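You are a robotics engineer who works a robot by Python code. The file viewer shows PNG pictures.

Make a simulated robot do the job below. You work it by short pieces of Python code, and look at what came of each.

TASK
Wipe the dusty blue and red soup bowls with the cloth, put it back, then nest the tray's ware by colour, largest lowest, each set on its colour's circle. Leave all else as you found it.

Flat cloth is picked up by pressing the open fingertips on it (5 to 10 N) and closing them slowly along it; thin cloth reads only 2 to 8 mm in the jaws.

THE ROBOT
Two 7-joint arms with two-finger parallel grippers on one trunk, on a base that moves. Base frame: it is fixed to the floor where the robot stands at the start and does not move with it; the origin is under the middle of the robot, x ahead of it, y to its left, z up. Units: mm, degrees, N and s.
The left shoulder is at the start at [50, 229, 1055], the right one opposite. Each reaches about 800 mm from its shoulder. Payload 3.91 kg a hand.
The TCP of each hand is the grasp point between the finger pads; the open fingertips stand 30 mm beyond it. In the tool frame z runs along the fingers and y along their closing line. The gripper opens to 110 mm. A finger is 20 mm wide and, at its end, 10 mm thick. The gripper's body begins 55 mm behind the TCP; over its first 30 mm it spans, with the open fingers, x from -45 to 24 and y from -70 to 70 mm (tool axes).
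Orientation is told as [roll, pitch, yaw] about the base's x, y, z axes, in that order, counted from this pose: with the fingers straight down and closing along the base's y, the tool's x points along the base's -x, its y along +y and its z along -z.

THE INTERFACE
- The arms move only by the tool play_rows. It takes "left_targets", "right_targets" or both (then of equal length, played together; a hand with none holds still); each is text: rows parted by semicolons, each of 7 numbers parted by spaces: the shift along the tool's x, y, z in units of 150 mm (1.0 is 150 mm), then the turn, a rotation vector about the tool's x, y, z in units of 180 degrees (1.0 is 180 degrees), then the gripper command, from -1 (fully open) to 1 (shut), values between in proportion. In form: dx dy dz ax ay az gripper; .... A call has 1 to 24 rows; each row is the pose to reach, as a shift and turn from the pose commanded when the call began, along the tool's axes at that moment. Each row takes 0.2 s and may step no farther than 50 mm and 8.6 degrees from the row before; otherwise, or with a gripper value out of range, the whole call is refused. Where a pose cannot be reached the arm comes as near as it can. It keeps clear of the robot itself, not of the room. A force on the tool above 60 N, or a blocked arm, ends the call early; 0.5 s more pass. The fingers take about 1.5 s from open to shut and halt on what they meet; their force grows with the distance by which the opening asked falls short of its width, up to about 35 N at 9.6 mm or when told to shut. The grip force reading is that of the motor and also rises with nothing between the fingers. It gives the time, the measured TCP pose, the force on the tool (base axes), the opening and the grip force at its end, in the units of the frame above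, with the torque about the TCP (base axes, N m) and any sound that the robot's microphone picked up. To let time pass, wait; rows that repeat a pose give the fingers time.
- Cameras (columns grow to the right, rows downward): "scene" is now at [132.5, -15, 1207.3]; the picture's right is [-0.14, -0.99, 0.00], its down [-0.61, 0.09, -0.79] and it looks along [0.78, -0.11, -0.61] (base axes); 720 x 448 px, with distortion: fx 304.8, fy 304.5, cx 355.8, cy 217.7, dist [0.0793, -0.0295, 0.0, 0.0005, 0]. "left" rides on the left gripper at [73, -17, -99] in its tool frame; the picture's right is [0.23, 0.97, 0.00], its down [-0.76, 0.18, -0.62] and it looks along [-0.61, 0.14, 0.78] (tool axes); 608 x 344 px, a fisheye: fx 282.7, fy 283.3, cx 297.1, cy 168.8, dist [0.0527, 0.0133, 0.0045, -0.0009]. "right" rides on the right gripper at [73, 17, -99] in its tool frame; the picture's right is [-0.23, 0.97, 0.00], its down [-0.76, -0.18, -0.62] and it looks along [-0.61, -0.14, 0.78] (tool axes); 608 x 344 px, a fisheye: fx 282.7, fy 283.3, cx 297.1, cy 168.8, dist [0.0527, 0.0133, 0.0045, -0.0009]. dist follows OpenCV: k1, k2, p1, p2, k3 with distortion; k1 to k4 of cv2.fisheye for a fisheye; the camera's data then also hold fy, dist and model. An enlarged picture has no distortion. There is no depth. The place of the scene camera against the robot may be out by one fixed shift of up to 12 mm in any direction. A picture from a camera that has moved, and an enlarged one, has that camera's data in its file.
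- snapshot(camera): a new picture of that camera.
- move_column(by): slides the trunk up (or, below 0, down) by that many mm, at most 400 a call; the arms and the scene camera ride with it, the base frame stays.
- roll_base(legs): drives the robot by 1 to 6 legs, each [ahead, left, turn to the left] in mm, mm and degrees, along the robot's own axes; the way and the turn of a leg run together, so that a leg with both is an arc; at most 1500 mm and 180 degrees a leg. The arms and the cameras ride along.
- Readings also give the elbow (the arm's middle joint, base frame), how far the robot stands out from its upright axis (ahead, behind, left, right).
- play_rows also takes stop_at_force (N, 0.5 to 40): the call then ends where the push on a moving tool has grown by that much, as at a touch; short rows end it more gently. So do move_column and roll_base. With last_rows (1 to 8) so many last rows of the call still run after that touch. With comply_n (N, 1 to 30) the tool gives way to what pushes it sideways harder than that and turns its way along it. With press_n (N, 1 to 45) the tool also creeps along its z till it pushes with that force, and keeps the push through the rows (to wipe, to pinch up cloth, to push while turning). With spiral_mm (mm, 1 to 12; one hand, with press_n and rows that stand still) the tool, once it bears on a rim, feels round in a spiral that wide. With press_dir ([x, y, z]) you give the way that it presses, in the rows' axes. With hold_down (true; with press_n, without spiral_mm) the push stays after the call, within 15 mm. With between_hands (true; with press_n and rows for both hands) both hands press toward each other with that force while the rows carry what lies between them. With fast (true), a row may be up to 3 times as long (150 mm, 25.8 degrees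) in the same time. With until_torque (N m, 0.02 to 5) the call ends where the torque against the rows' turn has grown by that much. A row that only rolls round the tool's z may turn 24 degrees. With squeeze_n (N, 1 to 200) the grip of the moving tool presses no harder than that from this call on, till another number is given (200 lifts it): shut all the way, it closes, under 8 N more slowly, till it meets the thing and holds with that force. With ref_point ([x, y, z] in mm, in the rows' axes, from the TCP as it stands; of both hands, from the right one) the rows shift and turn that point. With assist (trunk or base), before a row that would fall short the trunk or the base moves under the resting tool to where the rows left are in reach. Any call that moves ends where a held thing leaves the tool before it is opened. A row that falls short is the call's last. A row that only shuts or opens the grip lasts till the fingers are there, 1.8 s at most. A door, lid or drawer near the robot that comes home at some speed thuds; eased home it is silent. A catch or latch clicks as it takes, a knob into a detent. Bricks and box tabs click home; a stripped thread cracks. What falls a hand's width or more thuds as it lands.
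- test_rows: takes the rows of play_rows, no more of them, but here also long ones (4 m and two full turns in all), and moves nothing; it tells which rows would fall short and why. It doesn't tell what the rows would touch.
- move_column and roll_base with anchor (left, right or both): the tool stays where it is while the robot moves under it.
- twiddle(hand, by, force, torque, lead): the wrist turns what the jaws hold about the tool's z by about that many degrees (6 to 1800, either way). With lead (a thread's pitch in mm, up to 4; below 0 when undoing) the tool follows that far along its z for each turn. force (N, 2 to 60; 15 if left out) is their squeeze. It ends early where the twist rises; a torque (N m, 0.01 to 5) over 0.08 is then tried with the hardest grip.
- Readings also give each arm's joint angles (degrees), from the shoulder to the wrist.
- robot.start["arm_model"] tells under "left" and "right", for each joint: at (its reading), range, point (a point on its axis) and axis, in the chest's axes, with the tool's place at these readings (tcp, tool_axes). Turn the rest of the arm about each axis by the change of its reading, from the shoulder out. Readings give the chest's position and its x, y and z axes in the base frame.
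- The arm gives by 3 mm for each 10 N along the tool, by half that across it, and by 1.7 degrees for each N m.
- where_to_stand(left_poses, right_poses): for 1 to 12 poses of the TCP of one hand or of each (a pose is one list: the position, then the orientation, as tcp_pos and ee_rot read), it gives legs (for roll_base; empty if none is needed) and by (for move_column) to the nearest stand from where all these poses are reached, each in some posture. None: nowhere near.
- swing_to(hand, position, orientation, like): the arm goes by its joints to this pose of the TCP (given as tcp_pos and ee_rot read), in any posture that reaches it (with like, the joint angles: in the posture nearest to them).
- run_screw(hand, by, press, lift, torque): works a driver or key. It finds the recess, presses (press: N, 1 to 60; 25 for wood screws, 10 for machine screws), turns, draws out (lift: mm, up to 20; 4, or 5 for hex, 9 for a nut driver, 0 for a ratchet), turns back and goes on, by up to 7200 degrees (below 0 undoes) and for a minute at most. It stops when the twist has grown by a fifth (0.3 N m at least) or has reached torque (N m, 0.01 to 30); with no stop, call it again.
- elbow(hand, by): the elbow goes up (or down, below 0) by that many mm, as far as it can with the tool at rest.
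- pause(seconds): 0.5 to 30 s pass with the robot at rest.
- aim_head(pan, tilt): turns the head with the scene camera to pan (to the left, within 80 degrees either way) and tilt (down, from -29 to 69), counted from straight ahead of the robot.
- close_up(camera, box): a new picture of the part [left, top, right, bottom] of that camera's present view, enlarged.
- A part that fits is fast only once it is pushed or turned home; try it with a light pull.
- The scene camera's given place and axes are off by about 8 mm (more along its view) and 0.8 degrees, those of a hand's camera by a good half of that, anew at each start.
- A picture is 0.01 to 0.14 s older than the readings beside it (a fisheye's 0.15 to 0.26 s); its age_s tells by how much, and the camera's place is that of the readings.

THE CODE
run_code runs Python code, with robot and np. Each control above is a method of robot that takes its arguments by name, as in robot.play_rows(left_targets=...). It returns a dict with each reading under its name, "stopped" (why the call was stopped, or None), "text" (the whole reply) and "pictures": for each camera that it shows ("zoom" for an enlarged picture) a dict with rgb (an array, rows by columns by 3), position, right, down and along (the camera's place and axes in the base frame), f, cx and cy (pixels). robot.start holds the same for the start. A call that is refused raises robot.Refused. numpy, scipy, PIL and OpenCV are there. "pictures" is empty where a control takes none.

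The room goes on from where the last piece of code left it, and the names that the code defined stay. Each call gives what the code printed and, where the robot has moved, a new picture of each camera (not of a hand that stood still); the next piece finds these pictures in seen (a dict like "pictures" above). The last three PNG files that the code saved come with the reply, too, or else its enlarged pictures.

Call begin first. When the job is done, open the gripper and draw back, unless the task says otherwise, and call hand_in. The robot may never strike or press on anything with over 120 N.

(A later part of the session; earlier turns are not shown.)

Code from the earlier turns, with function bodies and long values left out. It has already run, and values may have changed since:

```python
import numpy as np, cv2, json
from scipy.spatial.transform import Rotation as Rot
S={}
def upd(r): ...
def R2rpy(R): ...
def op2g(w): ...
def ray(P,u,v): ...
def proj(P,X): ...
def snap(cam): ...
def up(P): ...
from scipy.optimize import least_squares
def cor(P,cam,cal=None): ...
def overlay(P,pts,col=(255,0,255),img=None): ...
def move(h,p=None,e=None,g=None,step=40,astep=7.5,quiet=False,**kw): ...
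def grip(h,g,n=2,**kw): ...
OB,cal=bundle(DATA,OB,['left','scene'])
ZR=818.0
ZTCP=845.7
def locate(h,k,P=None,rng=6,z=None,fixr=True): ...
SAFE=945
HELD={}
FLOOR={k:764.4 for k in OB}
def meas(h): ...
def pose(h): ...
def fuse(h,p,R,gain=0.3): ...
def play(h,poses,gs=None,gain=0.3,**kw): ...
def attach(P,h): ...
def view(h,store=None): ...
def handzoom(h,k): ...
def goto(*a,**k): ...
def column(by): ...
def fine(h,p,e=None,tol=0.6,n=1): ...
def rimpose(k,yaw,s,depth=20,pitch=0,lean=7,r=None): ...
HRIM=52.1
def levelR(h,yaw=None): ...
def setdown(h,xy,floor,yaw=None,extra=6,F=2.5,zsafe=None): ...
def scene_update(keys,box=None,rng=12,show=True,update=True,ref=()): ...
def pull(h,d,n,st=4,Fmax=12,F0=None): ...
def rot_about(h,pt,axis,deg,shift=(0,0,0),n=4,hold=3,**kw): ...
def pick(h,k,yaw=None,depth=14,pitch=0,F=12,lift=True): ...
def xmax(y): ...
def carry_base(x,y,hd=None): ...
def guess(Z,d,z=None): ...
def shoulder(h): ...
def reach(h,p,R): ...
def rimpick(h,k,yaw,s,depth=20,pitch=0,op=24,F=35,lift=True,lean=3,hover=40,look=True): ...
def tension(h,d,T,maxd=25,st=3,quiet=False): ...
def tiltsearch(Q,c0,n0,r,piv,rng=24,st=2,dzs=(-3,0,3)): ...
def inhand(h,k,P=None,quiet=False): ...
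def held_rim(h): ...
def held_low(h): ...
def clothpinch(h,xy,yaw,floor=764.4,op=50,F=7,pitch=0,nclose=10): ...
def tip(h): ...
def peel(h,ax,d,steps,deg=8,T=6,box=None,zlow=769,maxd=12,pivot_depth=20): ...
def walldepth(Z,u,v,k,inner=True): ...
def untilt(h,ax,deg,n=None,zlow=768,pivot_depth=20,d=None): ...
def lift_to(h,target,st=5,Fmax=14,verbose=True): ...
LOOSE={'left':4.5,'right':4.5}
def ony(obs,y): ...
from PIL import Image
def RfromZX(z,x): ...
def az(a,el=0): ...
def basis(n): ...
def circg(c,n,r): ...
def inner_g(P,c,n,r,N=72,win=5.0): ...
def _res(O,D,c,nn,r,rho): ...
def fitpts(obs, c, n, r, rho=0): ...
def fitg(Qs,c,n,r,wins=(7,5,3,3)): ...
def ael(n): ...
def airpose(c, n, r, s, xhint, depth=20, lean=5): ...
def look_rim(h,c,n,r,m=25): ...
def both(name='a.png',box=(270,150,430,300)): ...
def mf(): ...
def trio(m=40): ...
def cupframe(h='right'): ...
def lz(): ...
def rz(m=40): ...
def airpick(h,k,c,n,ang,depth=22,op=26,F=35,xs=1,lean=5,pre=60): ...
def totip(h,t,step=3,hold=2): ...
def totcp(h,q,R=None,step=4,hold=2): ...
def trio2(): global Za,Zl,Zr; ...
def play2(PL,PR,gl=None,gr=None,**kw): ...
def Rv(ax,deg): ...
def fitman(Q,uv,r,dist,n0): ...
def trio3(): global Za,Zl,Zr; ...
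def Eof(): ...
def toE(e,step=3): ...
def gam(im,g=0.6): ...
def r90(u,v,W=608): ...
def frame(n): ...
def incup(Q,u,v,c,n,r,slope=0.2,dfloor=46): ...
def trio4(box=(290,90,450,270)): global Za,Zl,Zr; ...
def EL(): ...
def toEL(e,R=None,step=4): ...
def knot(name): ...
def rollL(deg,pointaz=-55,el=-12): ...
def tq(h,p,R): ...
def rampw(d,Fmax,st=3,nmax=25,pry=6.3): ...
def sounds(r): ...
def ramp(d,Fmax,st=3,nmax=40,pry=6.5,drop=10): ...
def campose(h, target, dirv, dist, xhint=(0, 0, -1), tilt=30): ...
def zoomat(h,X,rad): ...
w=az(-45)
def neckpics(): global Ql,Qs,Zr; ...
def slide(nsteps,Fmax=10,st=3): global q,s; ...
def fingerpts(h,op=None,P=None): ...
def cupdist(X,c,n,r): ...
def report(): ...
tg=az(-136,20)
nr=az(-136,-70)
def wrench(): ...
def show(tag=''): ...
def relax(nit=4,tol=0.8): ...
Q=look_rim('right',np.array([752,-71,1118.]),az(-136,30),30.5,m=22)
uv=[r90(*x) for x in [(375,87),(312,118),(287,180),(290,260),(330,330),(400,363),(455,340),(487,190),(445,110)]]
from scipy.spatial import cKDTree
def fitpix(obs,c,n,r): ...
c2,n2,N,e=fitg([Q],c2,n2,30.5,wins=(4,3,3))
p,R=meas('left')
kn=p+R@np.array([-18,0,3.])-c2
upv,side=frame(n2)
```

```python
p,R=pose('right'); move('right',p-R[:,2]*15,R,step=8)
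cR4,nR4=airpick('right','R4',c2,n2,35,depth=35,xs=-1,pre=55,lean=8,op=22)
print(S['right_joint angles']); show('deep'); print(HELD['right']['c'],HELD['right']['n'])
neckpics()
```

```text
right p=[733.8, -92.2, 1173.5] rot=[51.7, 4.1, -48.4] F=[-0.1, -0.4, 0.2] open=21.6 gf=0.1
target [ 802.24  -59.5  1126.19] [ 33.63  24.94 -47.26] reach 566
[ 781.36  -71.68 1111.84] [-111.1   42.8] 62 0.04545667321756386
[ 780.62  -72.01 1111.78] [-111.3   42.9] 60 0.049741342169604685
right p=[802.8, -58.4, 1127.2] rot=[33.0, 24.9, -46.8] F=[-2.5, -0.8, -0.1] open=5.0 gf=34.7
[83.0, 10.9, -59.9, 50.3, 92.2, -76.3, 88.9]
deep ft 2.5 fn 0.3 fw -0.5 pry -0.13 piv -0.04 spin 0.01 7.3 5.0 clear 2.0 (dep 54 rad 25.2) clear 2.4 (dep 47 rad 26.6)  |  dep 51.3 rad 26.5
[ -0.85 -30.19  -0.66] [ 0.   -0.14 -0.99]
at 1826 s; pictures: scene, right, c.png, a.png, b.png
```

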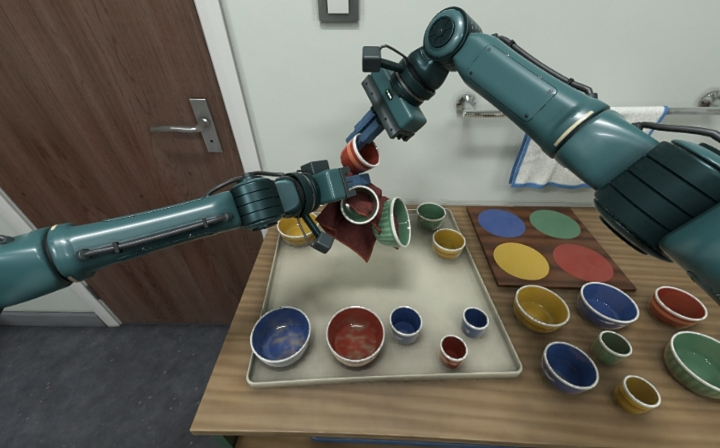

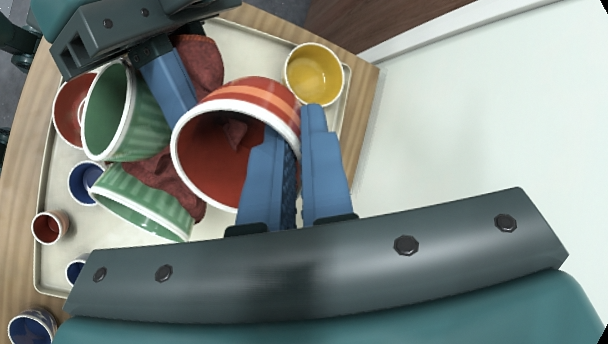

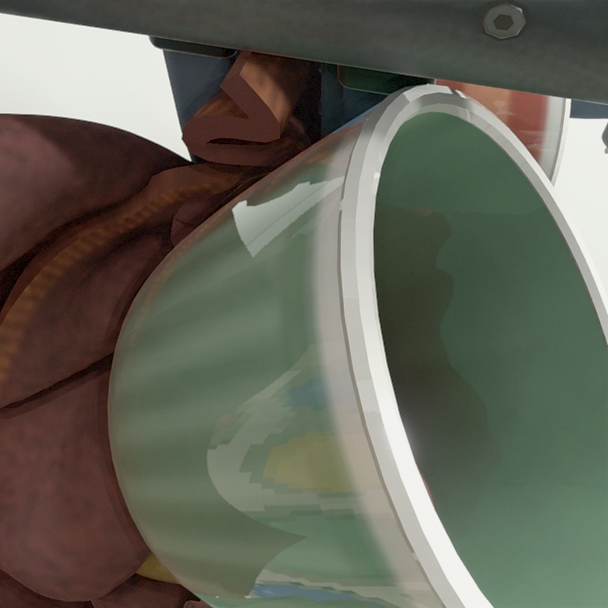

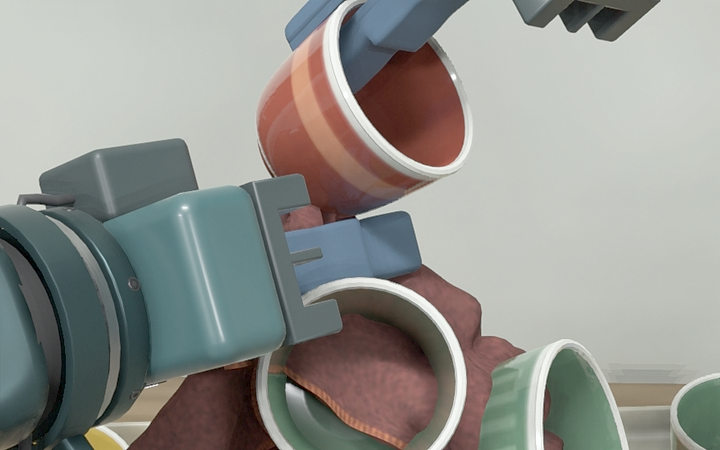

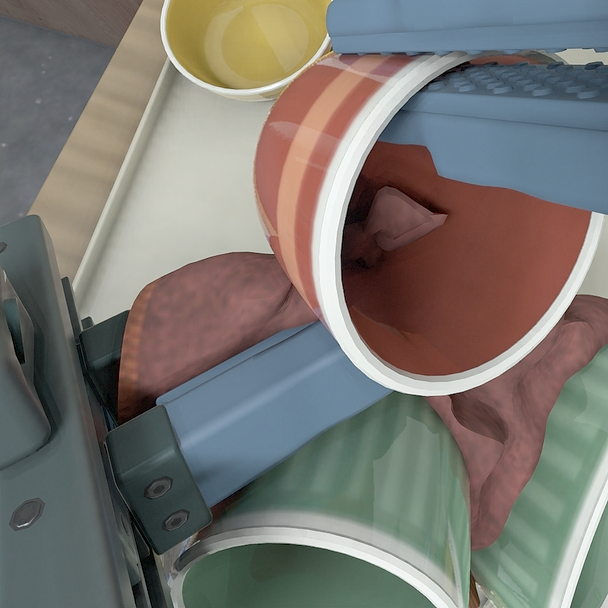

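```python
LOOSE['right']=60
p,R=pose('right'); pl,Rl=meas('left'); Kp=pl+Rl@np.array([-19,-4,3.])
nT=az(-136,30); _,RT=airpose(np.zeros(3),nT,30.5,[0,0,1],az(134),depth=35,lean=8)
rv=Rot.from_matrix(RT@R.T).as_rotvec(); ang=np.degrees(np.linalg.norm(rv)); print(ang)
for i in range(3):
    rot_about('right',Kp,rv,ang/3,n=5,hold=1); relax(2,1.5)
def wrench():
    a,b=mf(); tq_=np.array(S['right_torque']); p,R=meas('right'); M=tq_+np.cross(-0.0125*R[:,2],b); return b+[0,0,0.6],M,R
def servo(ft,fn,nit=12,k=1.5,tag='',Mmax=1.15,maxstep=5):
    for i in range(nit):
        f,M=show(tag); e=ft*tg+fn*nr-f
        if np.linalg.norm(e)<1.5: return True
        if abs(M@w)>Mmax or S['right_opening']>6.8 or S['left_opening']<4.5: return False
        dl=e*k; dl*=min(1,maxstep/np.linalg.norm(dl)); p,R=pose('left'); r=play('left',[(p+dl,R)]*2,gain=0)
        if r['stopped']: print(r['stopped']); return False
    return True
servo(0,22,nit=12)
neckpics()
```

```text
30.920974378199332
[792.5, -58.0, 1130.6] [39.4, 17.0, -45.3] F [-1.9, -1.9, -1.9] other [2.8, 2.4, -2.4] open 4.9 7.3 
relaxed ft 1.3 fn -2.0 fw 0.2 pry -0.13 piv -0.00 spin 0.06 7.4 4.9 clear 3.1 (dep 54 rad 26.3) clear 2.3 (dep 32 rad 29.2)  |  dep 50.8 rad 27.8
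[781.5, -56.7, 1134.1] [45.8, 8.9, -45.3] F [-1.4, 0.0, 1.5] other [1.9, 1.2, -5.0] open 4.9 7.4 
relaxed ft 0.9 fn 0.7 fw -1.2 pry -0.11 piv 0.10 spin 0.09 7.3 4.9 clear 3.4 (dep 54 rad 26.7) clear 0.2 (dep 32 rad 27.1)  |  dep 50.3 rad 27.5
[771.1, -54.9, 1134.0] [51.7, 0.7, -45.8] F [-0.1, -0.3, -0.5] other [0.2, 0.9, -2.4] open 4.9 7.4 
relaxed ft -0.3 fn 0.2 fw 0.9 pry -0.21 piv 0.09 spin 0.12 7.4 4.9 clear 5.0 (dep 53 rad 28.3) clear -0.9 (dep 31 rad 26.2)  |  dep 49.1 rad 28.3
 ft -0.1 fn -0.2 fw 0.8 pry -0.22 piv 0.09 spin 0.11 7.4 5.0 clear 5.1 (dep 53 rad 28.3) clear -0.9 (dep 31 rad 26.2)  |  dep 49.0 rad 28.3
 ft 0.1 fn 6.5 fw 0.5 pry -0.28 piv 0.09 spin 0.07 7.4 5.0 clear 5.4 (dep 52 rad 28.7) clear -0.5 (dep 30 rad 26.8)  |  dep 48.5 rad 28.4
 ft 0.3 fn 10.5 fw 0.8 pry -0.35 piv 0.06 spin 0.04 7.4 5.0 clear 4.5 (dep 52 rad 27.9) clear -1.4 (dep 29 rad 26.0)  |  dep 47.6 rad 27.7
 ft 0.4 fn 13.9 fw 0.6 pry -0.37 piv 0.04 spin 0.02 7.4 5.0 clear 5.0 (dep 53 rad 28.3) clear -0.6 (dep 30 rad 26.7)  |  dep 48.7 rad 28.3
 ft -0.1 fn 17.0 fw 0.4 pry -0.40 piv 0.06 spin 0.03 7.4 5.0 clear 4.8 (dep 54 rad 28.1) clear -0.4 (dep 32 rad 26.5)  |  dep 50.5 rad 27.9
 ft 0.2 fn 21.3 fw 0.1 pry -0.39 piv 0.07 spin 0.02 7.4 5.0 clear 6.5 (dep 54 rad 29.8) clear 1.3 (dep 31 rad 28.4)  |  dep 49.8 rad 29.6
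at 1851 s; pictures: scene, right, left, c.png, a.png, b.png
```

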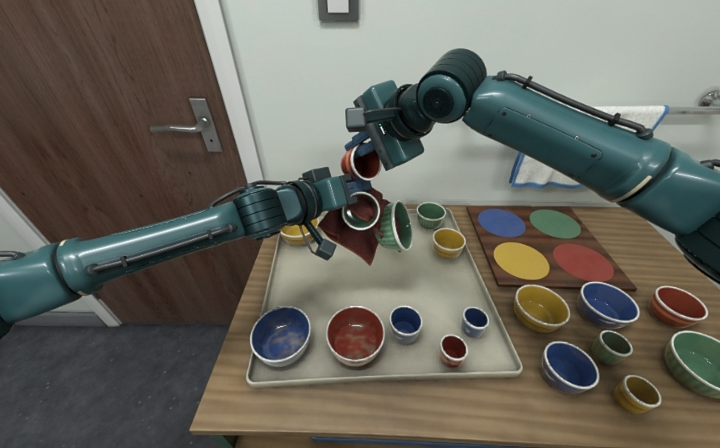

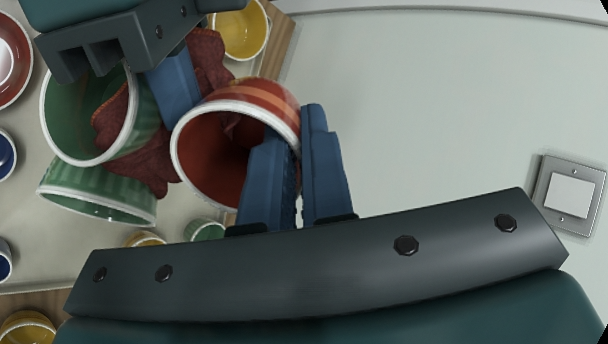

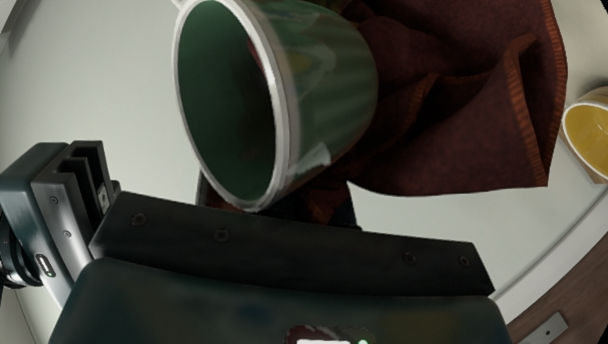

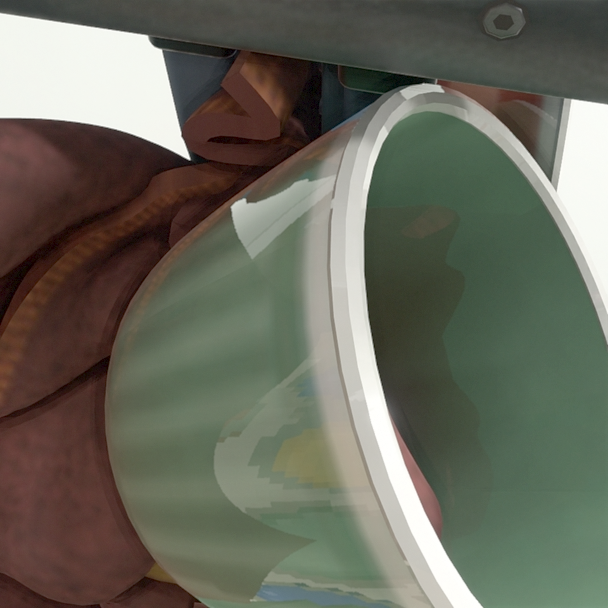

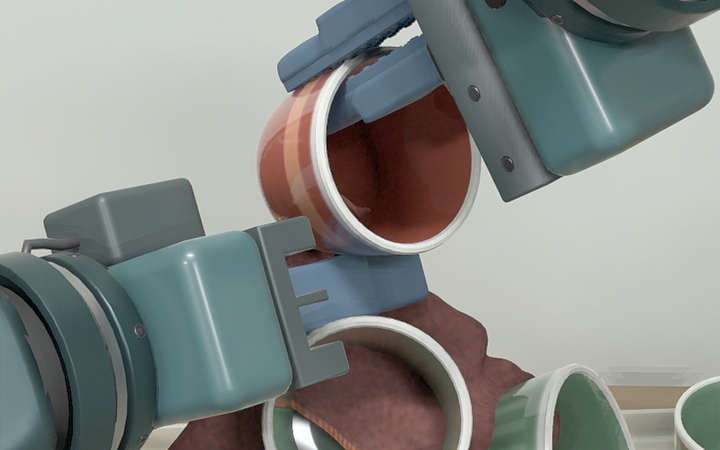

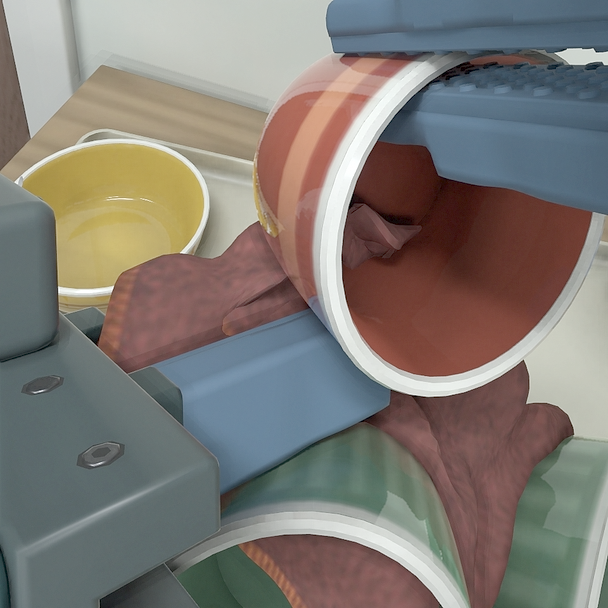

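```python
for ft,fn in ((6,30),(13,22),(18,10)):
    ok=servo(ft,fn,nit=8,tag='(%d,%d)'%(ft,fn))
    if not ok: break
neckpics()
```

```text
(6,30) ft -0.2 fn 21.0 fw 0.3 pry -0.41 piv 0.04 spin 0.05 7.4 5.0 clear 6.6 (dep 54 rad 29.9) clear 1.4 (dep 31 rad 28.4)  |  dep 49.7 rad 29.7
(6,30) ft 2.2 fn 23.1 fw 0.2 pry -0.57 piv 0.06 spin 0.01 7.4 5.1 clear 5.3 (dep 54 rad 28.6) clear 0.3 (dep 31 rad 27.4)  |  dep 49.3 rad 28.5
(6,30) ft 3.3 fn 26.4 fw -0.4 pry -0.68 piv 0.06 spin 0.04 7.4 5.1 clear 7.1 (dep 52 rad 30.5) clear 2.1 (dep 29 rad 29.6)  |  dep 48.1 rad 30.3
(6,30) ft 5.3 fn 28.9 fw -0.8 pry -0.86 piv 0.09 spin 0.05 7.4 4.9 clear 7.5 (dep 52 rad 30.9) clear 2.7 (dep 29 rad 30.1)  |  dep 47.8 rad 30.9
(13,22) ft 5.3 fn 29.4 fw -1.0 pry -0.80 piv 0.10 spin 0.03 7.4 4.9 clear 7.5 (dep 52 rad 30.9) clear 2.7 (dep 29 rad 30.2)  |  dep 47.7 rad 30.9
(13,22) ft 7.8 fn 27.2 fw -1.2 pry -0.89 piv 0.06 spin 0.07 7.4 4.9 clear 8.0 (dep 50 rad 31.7) clear 3.1 (dep 28 rad 30.9)  |  dep 46.3 rad 31.6
(13,22) ft 10.6 fn 24.9 fw -1.2 pry -1.08 piv 0.07 spin 0.01 7.4 5.0 clear 7.1 (dep 53 rad 30.4) clear 2.3 (dep 30 rad 29.5)  |  dep 48.9 rad 30.4
(13,22) ft 12.1 fn 22.2 fw -0.4 pry -1.01 piv 0.11 spin 0.04 7.6 5.0 clear 7.4 (dep 48 rad 31.4) clear 2.4 (dep 26 rad 30.5)  |  dep 44.4 rad 31.4
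(18,10) ft 12.1 fn 22.1 fw -0.5 pry -1.01 piv 0.10 spin 0.02 7.6 5.0 clear 7.4 (dep 48 rad 31.4) clear 2.4 (dep 26 rad 30.5)  |  dep 44.3 rad 31.4
(18,10) ft 12.9 fn 18.3 fw -0.5 pry -1.04 piv 0.07 spin 0.03 7.6 5.0 clear 8.8 (dep 48 rad 32.9) clear 3.5 (dep 26 rad 31.7)  |  dep 44.3 rad 32.8
(18,10) ft 14.3 fn 16.4 fw -1.1 pry -0.97 piv 0.09 spin 0.02 7.7 5.0 clear 6.2 (dep 47 rad 30.4) clear 0.8 (dep 24 rad 29.1)  |  dep 43.0 rad 30.3
(18,10) ft 15.6 fn 13.2 fw -0.9 pry -1.09 piv 0.12 spin 0.03 7.8 5.0 clear 5.8 (dep 45 rad 30.3) clear 0.2 (dep 22 rad 28.9)  |  dep 41.1 rad 30.2
(18,10) ft 6.5 fn 10.7 fw 1.0 pry -0.29 piv 0.11 spin -0.03 7.1 5.2 clear 4.7 (dep 29 rad 32.3) clear -1.2 (dep 7 rad 30.4)  |  dep 25.6 rad 32.0
(18,10) ft 9.0 fn 10.7 fw -0.1 pry -0.45 piv 0.11 spin -0.02 7.2 5.2 clear 7.3 (dep 30 rad 34.8) clear 1.4 (dep 7 rad 32.9)  |  dep 26.0 rad 34.5
(18,10) ft 6.4 fn 10.9 fw 0.2 pry -0.23 piv 0.14 spin -0.01 7.1 5.2 clear 6.0 (dep 21 rad 35.1) clear 0.7 (dep -0 rad 33.6)  |  dep 17.1 rad 34.8
(18,10) ft 9.8 fn 10.9 fw 0.1 pry -0.42 piv 0.14 spin -0.05 7.2 5.2 clear 5.5 (dep 20 rad 34.8) clear 1.5 (dep -2 rad 33.6)  |  dep 16.1 rad 34.5
at 1877 s; pictures: scene, right, left, c.png, a.png, b.png
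```

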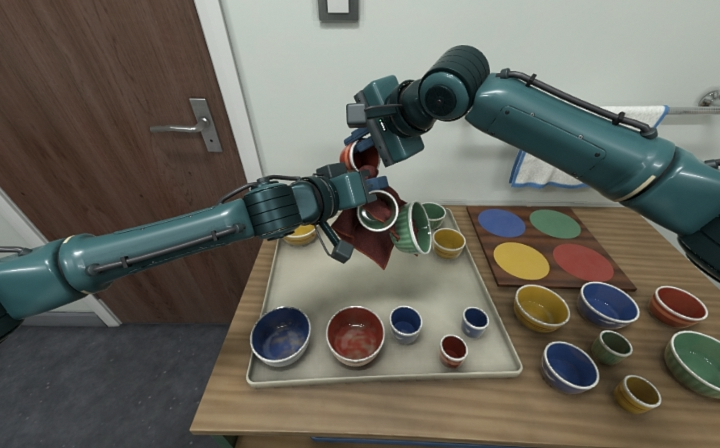

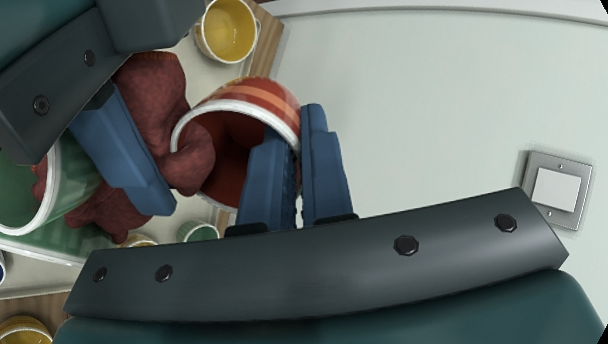

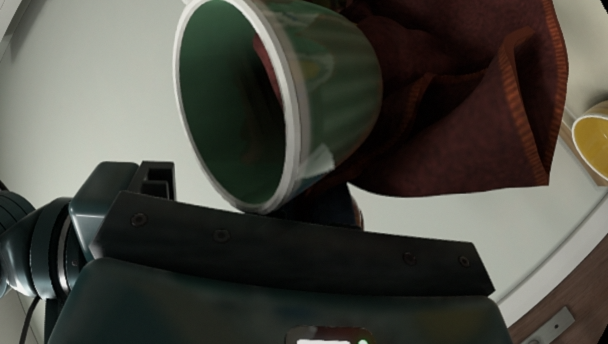

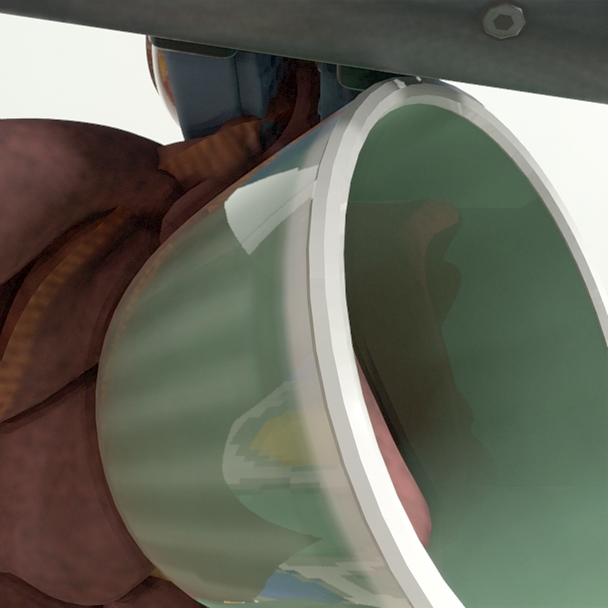

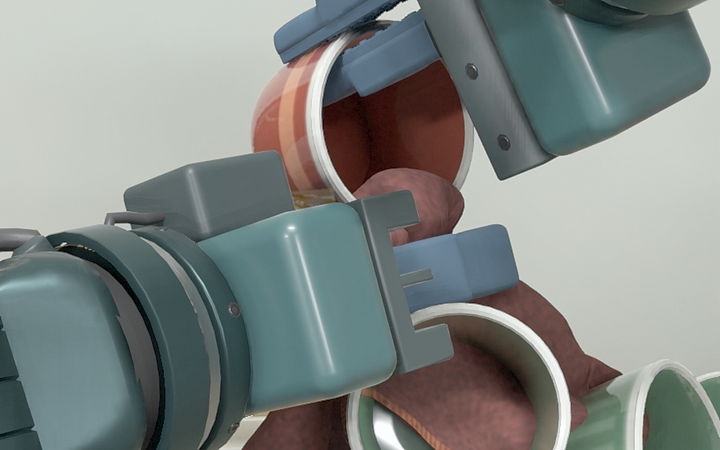

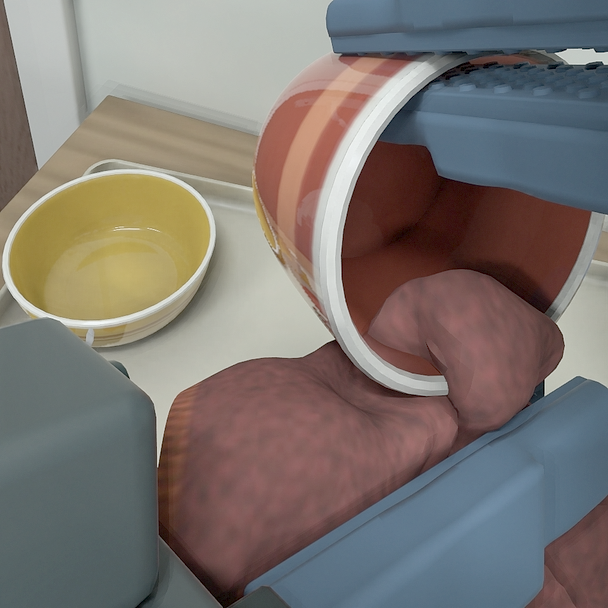

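```python
import time
show(); neckpics()
print(pose('left')[0],R2rpy(pose('left')[1]),pose('right')[0],R2rpy(pose('right')[1]))
```

```text
 ft 1.9 fn 9.1 fw 0.5 pry 0.09 piv -0.00 spin -0.03 7.2 4.8 clear 5.0 (dep 8 rad 36.6) clear 3.0 (dep 0 rad 35.8)  |  dep 4.1 rad 36.2
[ 730.33  -76.56 1067.65] [-65.07 -52.29  24.67] [ 769.96  -53.9  1134.  ] [ 52.   0. -46.]
at 1879 s; pictures: scene, c.png, a.png, b.png
```

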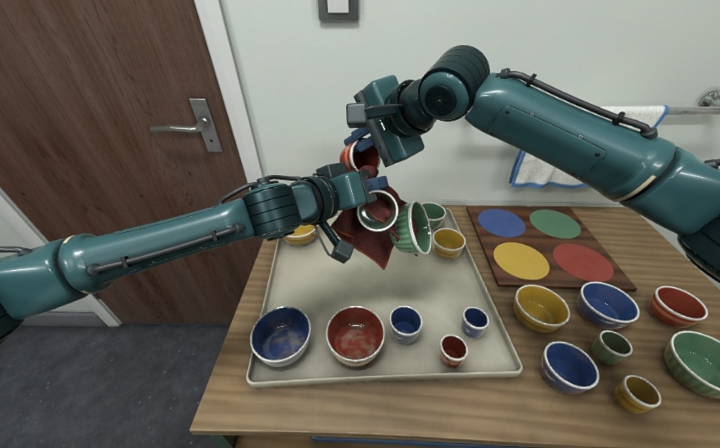

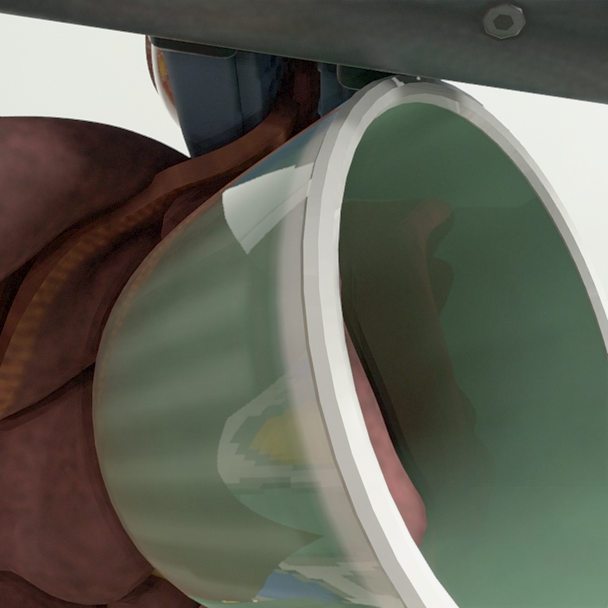

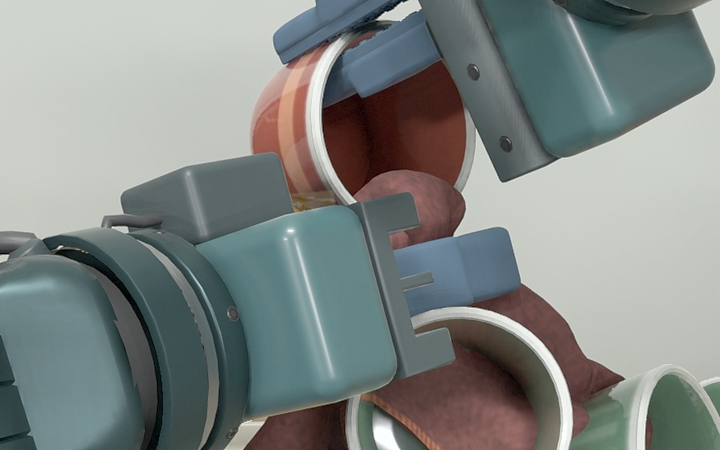

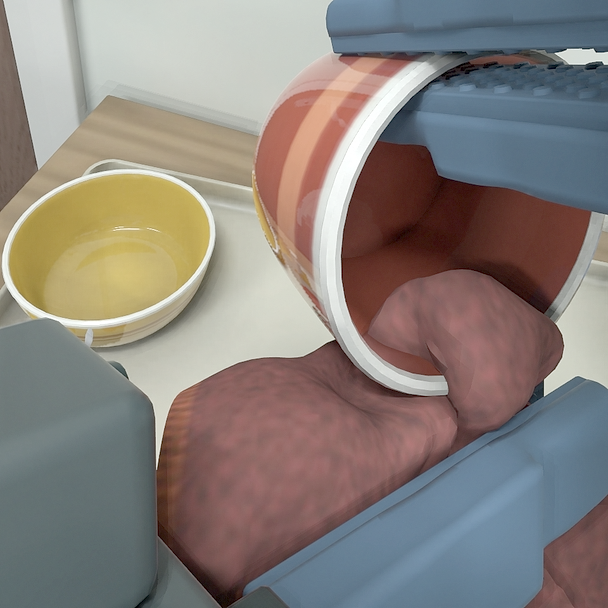

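```python
d=tg+0.25*nr; d/=np.linalg.norm(d)
for i in range(7):
    p,R=pose('left'); r=play('left',[(p+3*d,R)]*2,gain=0)
    f,M=show(str(i))
    if np.linalg.norm(f)<1.2 or np.linalg.norm(f)>25: break
neckpics()
```

```text
0 ft -0.0 fn 0.3 fw 0.1 pry 0.03 piv 0.01 spin 0.01 7.1 4.8 clear 14.2 (dep 2 rad 46.9) clear 12.5 (dep -9 rad 45.6)  |  dep -0.7 rad 46.5
at 1881 s; pictures: scene, left, c.png, a.png, b.png
```

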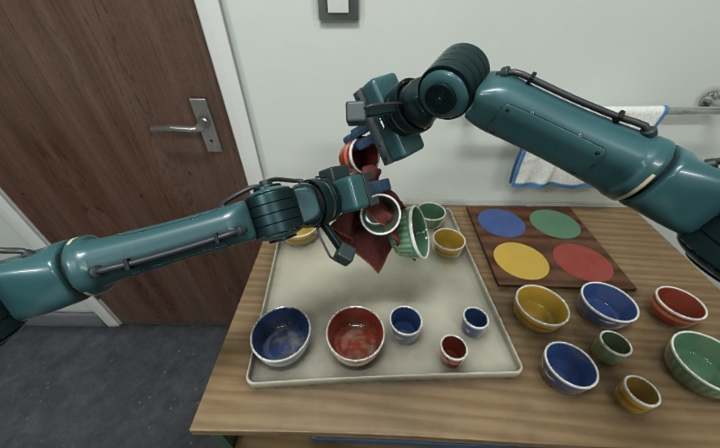

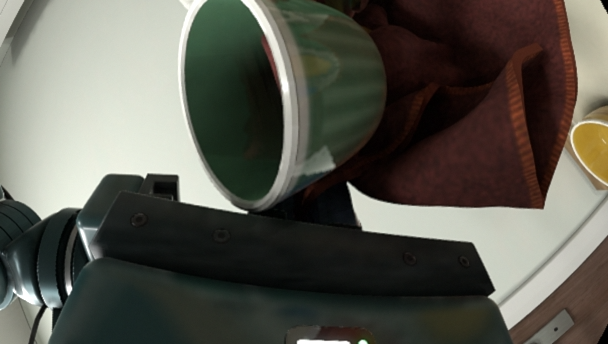

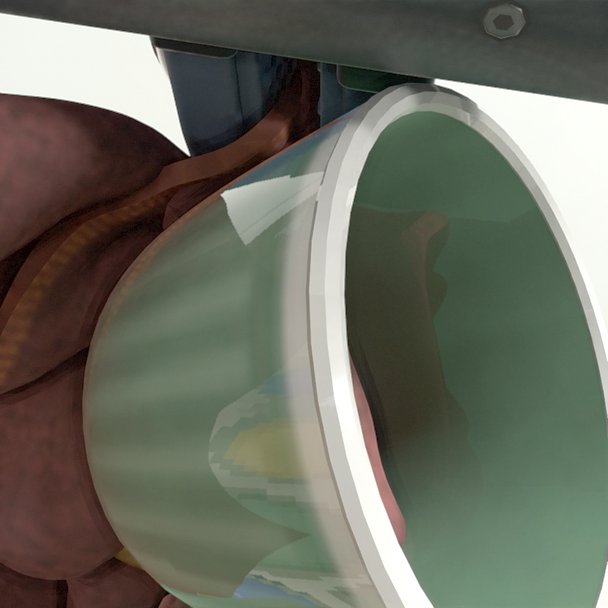

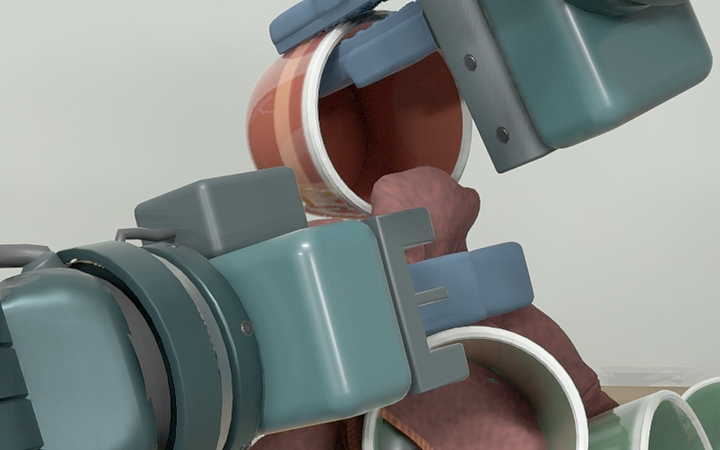

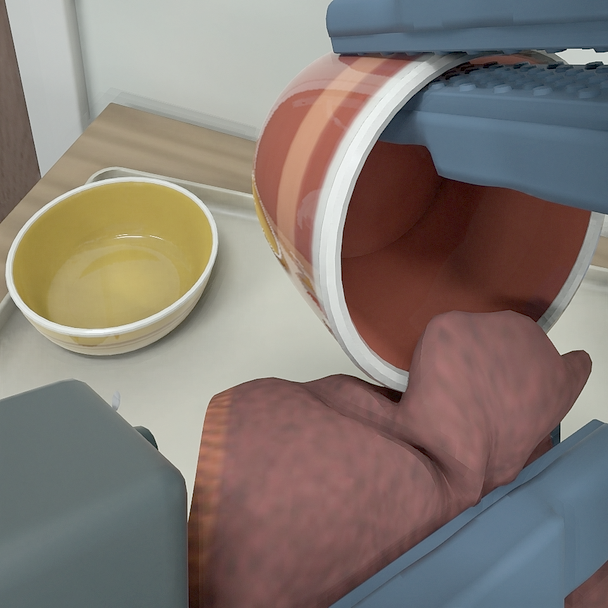

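```python
LOOSE['left']=7; LOOSE['right']=4.5
p,R=pose('right'); totcp('right',p-nr*35,R,step=5); print(mf())
p,R=pose('right'); r=move('right',p+[0,-130,10],R,step=12,quiet=True); print(r['err'],r['stopped'],mf())
c,n=cupframe(); Q=look_rim('right',c,n,30.5); c1,n1,N,e=fitg([Q],c,n,30.5); print(c,ael(n),c1,ael(n1),N,e)
Image.fromarray(gam(Q['rgb'])).save('a.png')
print(SAFE,HRIM,ZR,ZTCP)
```

```text
(array([ 0.02,  0.2 , -3.31]), array([ 0.09,  0.  , -1.04]))
0.24547717141061617 None (array([-0.16, -0.03, -3.07]), array([-0.07, -0.02, -0.82]))
[ 765.61 -189.49 1153.65] [-136.    29.9] [ 766.42 -187.58 1155.55] [-136.4   29.3] 53 0.032113922970149034
945 52.1 818.0 845.7
at 1887 s; pictures: scene, right, a.png
```

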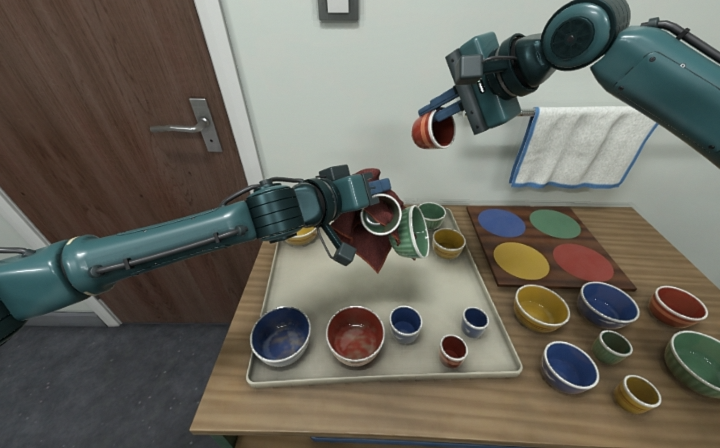

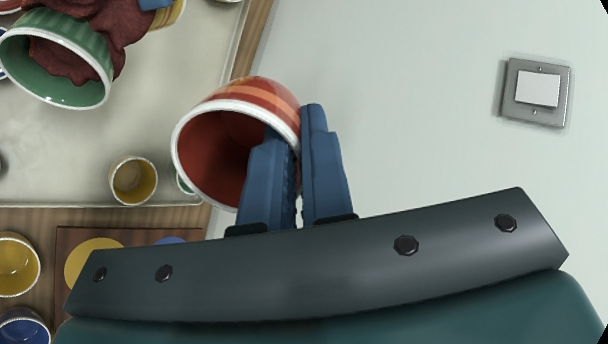

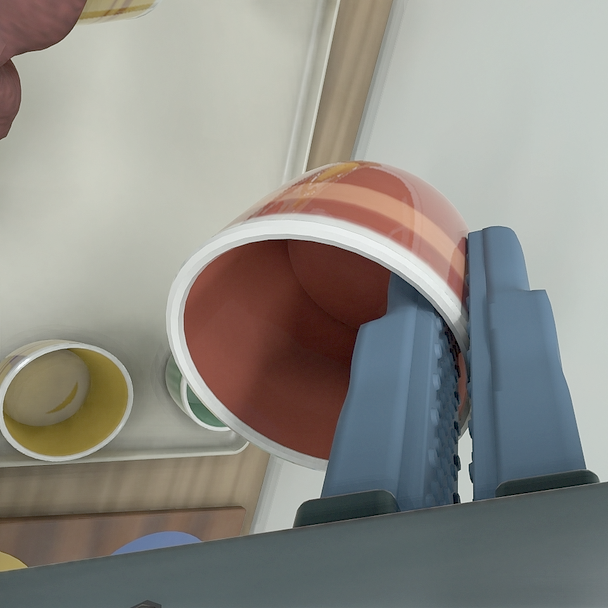

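```python
p,R=pose('right'); H=HELD['right']; H['c']=R.T@(c1-p); H['n']=R.T@n1; H['R']=R; H.pop('cs',None); H.pop('ns',None)
R1=levelR('right'); print(R2rpy(R1))
R1=levelR('right',yaw=-30); t=np.array([750,-290,764.4+HRIM])-R1@H['c']; print(t,R2rpy(R1),reach('right',t,R1))
print(tq('right',[t[0],t[1],1000],R1))
```

```text
[ -8.63   0.37 -46.21]
[ 763.52 -266.45  812.05] [ -8.63   0.37 -30.  ] 605.150214133056
every row is in reach
at 1887 s; pictures: scene
```

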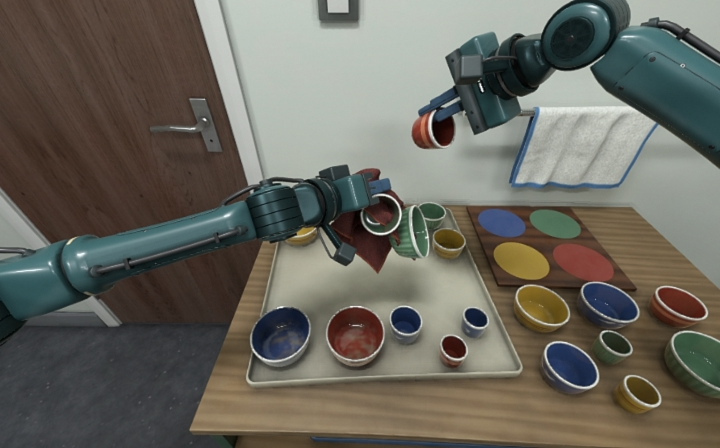

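```python
p,R=pose('left'); totcp('left',p+[0,70,0],R,step=5)
R1=levelR('right',yaw=-46); t=np.array([732,-285,764.4+HRIM])-R1@H['c']; print(t,reach('right',t,R1))
r=move('right',[t[0],t[1],1060],R1,step=20,astep=6)
ok=setdown('right',[732,-285],764.4,yaw=-46,zsafe=960); print(ok)
```

```text
[ 751.49 -266.09  812.05] 599.2707622595151
right p=[752.4, -265.2, 1058.0] rot=[-8.7, 0.6, -46.1] F=[0.3, 0.0, -0.4] open=4.9 gf=34.9
set down: z 815.5 expected 812.0 touch [-1.1, -0.2, 1.0]
True
at 1899 s; pictures: scene, right, left
```

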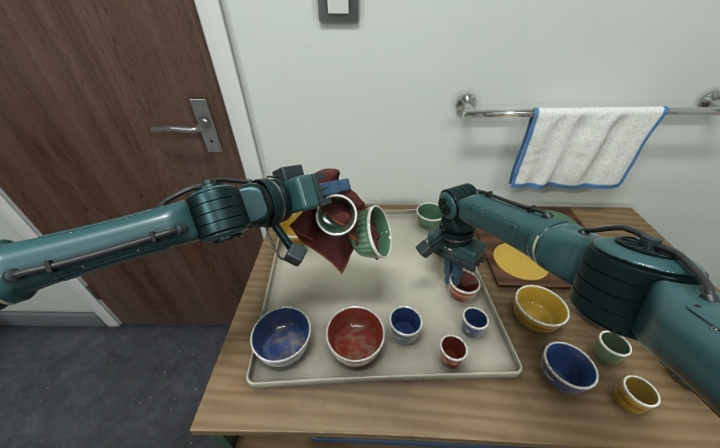

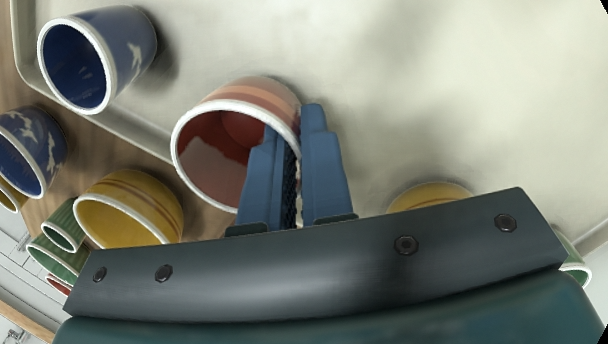

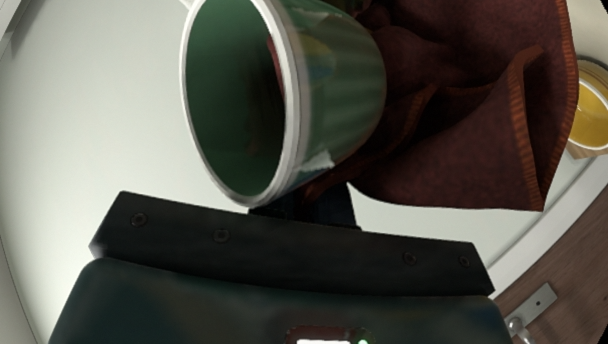

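```python
print(mf())
p,R=pose('right'); c=p+R@H['c']
grip('right',op2g(20),n=3)
p,R=pose('right'); move('right',p-R[:,2]*55,step=8,quiet=True)
OB['R4']=np.array([c[0],c[1],ZR,30.5]); FLOOR['R4']=764.4; HELD['right']=None
y,N,e=locate('right','R4'); print(OB['R4'],y,N,e)
if N>25 and e<0.5: OB['R4'][:2]=y[:2]
p,R=pose('right'); move('right',[p[0]-30,p[1],1000],step=20)
Qs=zoomat('scene',[745,-30,1030],130); Image.fromarray(gam(Qs['rgb'])).save('a.png')
```

```text
(array([-0.04,  0.04, -3.38]), array([-0.57, -0.13,  0.34]))
[ 733.46 -285.35  818.     30.5 ] [ 731.81 -284.96  818.     30.48] 62 0.09504508985467552
right p=[729.0, -261.5, 999.5] rot=[-8.6, 0.0, -46.2] F=[-0.2, -0.8, 0.7] open=19.7 gf=0.1
at 1905 s; pictures: scene, right, a.png
```

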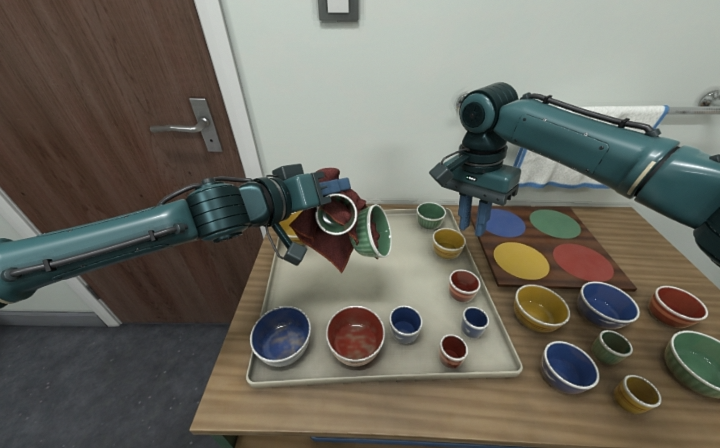

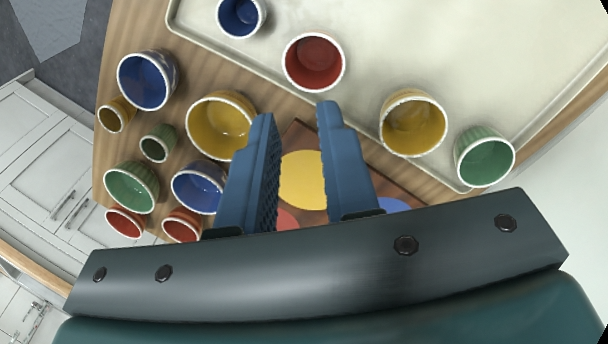

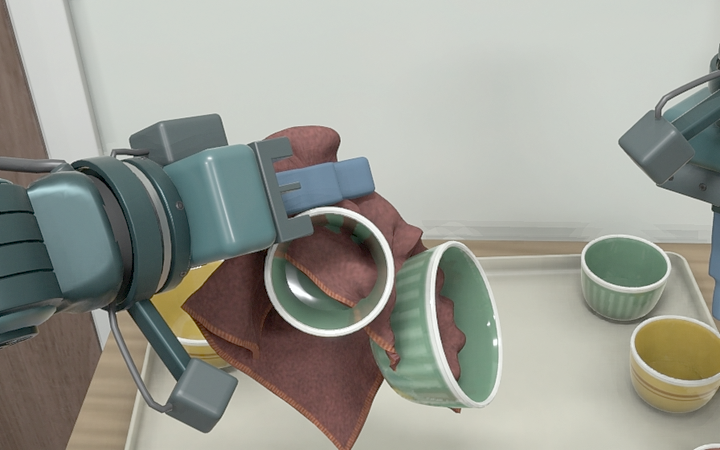

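```python
pl,Rl=pose('left'); print(pl,Rl)
Qs=zoomat('scene',[735,-20,1030],60); Image.fromarray(gam(Qs['rgb'])).save('a.png')
```

```text
[ 728.18   -8.63 1067.96] [[-0.56  0.48  0.68]
 [-0.26  0.68 -0.68]
 [-0.79 -0.55 -0.26]]
at 1905 s; pictures: a.png
```

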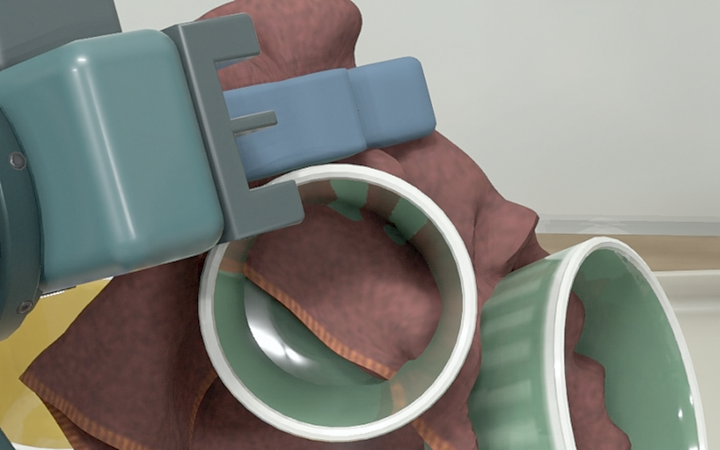

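```python
uv=[(340,180),(400,197),(445,243),(463,300),(452,360),(410,408),(340,427),(275,412),(228,368),(214,310),(224,255)]
o,d=ray(Qs,340,303); dist=np.linalg.norm(np.array([715,-20,1040])-o); print(o,d,dist)
cG4,nG4,N,e=fitpts([(Qs,np.array(uv,float))],o+d*dist,-d,30.5); print(cG4,ael(nG4),N,e)
cG4,nG4,N,e=fitg([Qs],cG4,nG4,30.5); print(cG4,ael(nG4),N,e)
# look with the right camera from the right front
tgt=np.array([745,-45,1025.])
for a_,e_ in ((55,-15),):
    p,R=campose('right',tgt,az(a_,e_),230,xhint=(0,0,1)); print(p,R2rpy(R),reach('right',p,R),tq('right',p,R))
print(S['right_joints'] if 'right_joints' in S else [k for k in S if 'joint' in k])
```

```text
[ 301.18  -52.1  1360.53] [ 0.77  0.07 -0.63] 524.4165658321322
[ 701.93  -15.05 1029.82] [-175.1   39.3] 11 0.9465801049439592
[ 659.87  -18.69 1065.56] [-168.7   35.1] 68 0.07080736598428139
[ 669.33 -123.42 1039.64] [180.  75.  55.] 416.12224452228946 every row is in reach
['left_joint angles', 'right_joint angles', "right joints allow a turn about the tool's z of", "left joints allow a turn about the tool's z of"]
at 1905 s; pictures: scene
```

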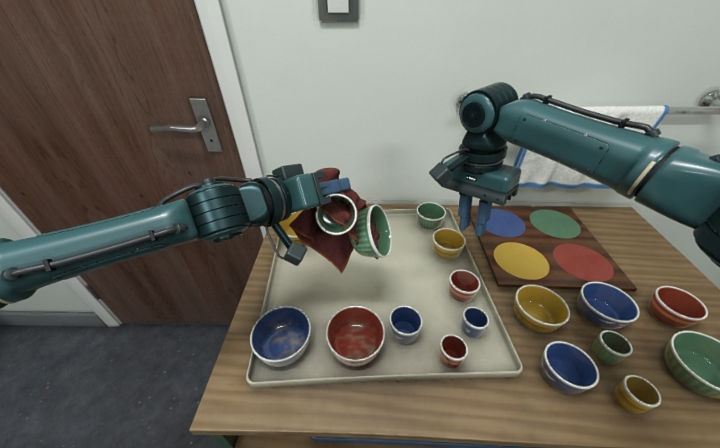

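```python
Pl=attach(snap('left'),'left'); Ql=cor(Pl,'left')
uvl=[(243,203),(215,180),(195,135),(185,85),(186,30),(275,45),(289,100),(290,150),(277,190),(258,204)]
c2,n2,e=fitpix([(Qs,uv),(Ql,uvl)],np.array([680,-17,1048.]),az(-170,36),30.5); print(c2,ael(n2),e)
im=overlay(Ql,circg(c2,n2,30.5)); im=overlay(Ql,circg(cG4,nG4,30.5),col=(0,255,255),img=im); Image.fromarray(gam(im)).save('b.png')
im=overlay(Qs,circg(c2,n2,30.5)); Image.fromarray(gam(im)).save('a.png')
print(Rl.T@(c2-pl),Rl.T@n2)
```

```text
[ 665.22  -17.53 1061.42] [-173.5   37.4] 5.353572232935496
[ 42.44 -32.41 -35.13] [-0.02 -0.77 -0.63]
at 1905 s; pictures: b.png, a.png
```

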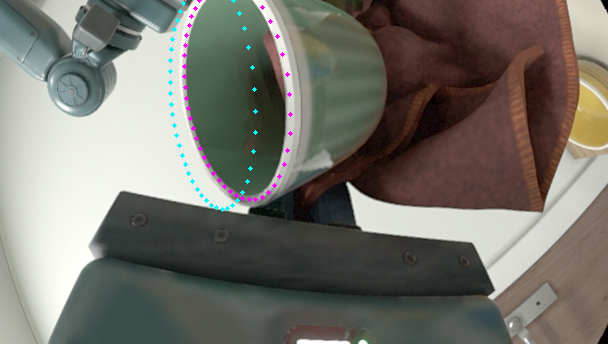

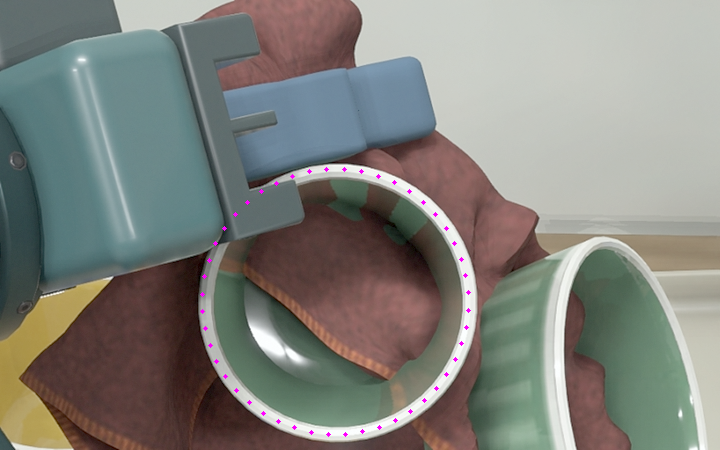

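```python
cG4,nG4=c2,n2
tgt=np.array([715,-45,1025.])
p,R=campose('right',tgt,az(75,-10),310,xhint=(0,0,1)); print(p,R2rpy(R),reach('right',p,R))
p0,R0_=pose('right'); print(tq('right',p,R))
r=move('right',p,R,step=20,astep=6); print(S['right_joint angles'])
Qr=zoomat('right',tgt,105); Image.fromarray(gam(up(Qr))).save('a.png')
```

```text
[ 650.1  -221.51 1044.09] [180.  70.  75.] 469.45232863179893
every row is in reach
right p=[652.2, -223.9, 1042.6] rot=[-179.3, 69.9, 75.9] F=[-0.3, -0.1, 1.0] open=19.7 gf=0.0
[16.5, 32.3, -15.9, 86.3, 145.3, -64.0, 85.3]
at 1910 s; pictures: scene, right, a.png
```

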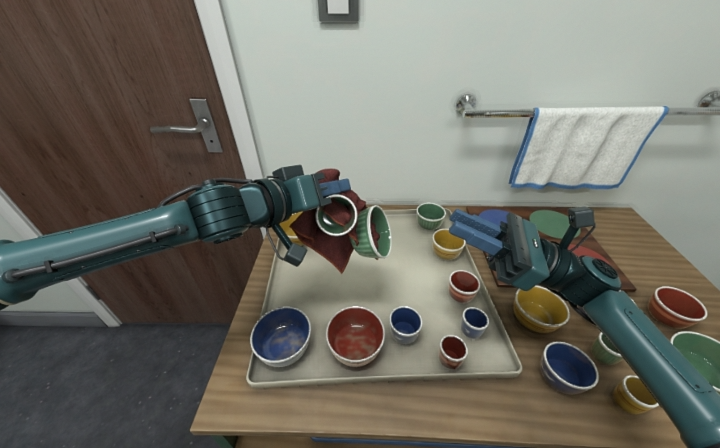

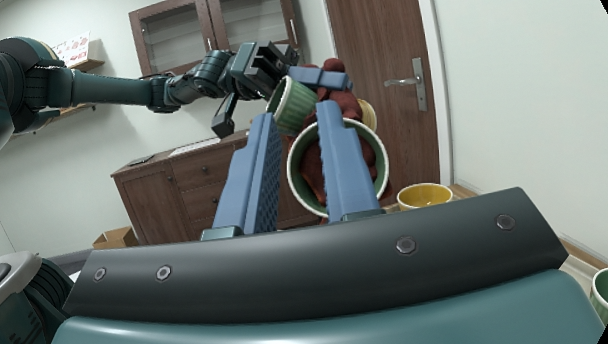

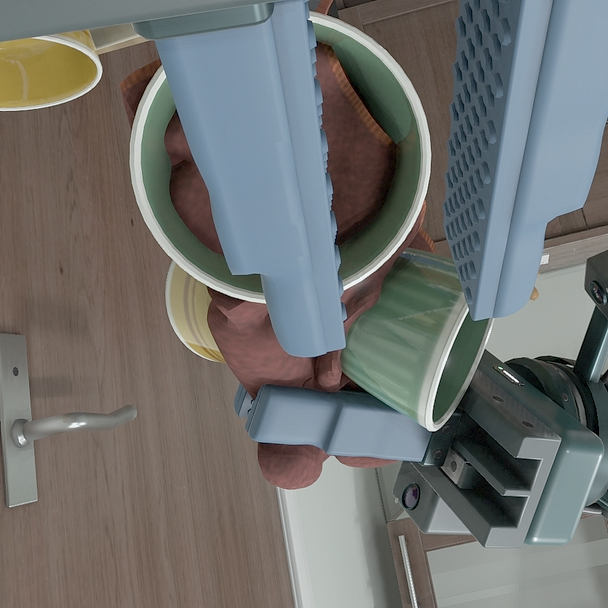

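```python
grip('right',-1,n=3)
Qr=zoomat('right',tgt,95); Image.fromarray(gam(Qr['rgb'])).save('a.png')
```

```text
at 1913 s; pictures: scene, right, a.png
```

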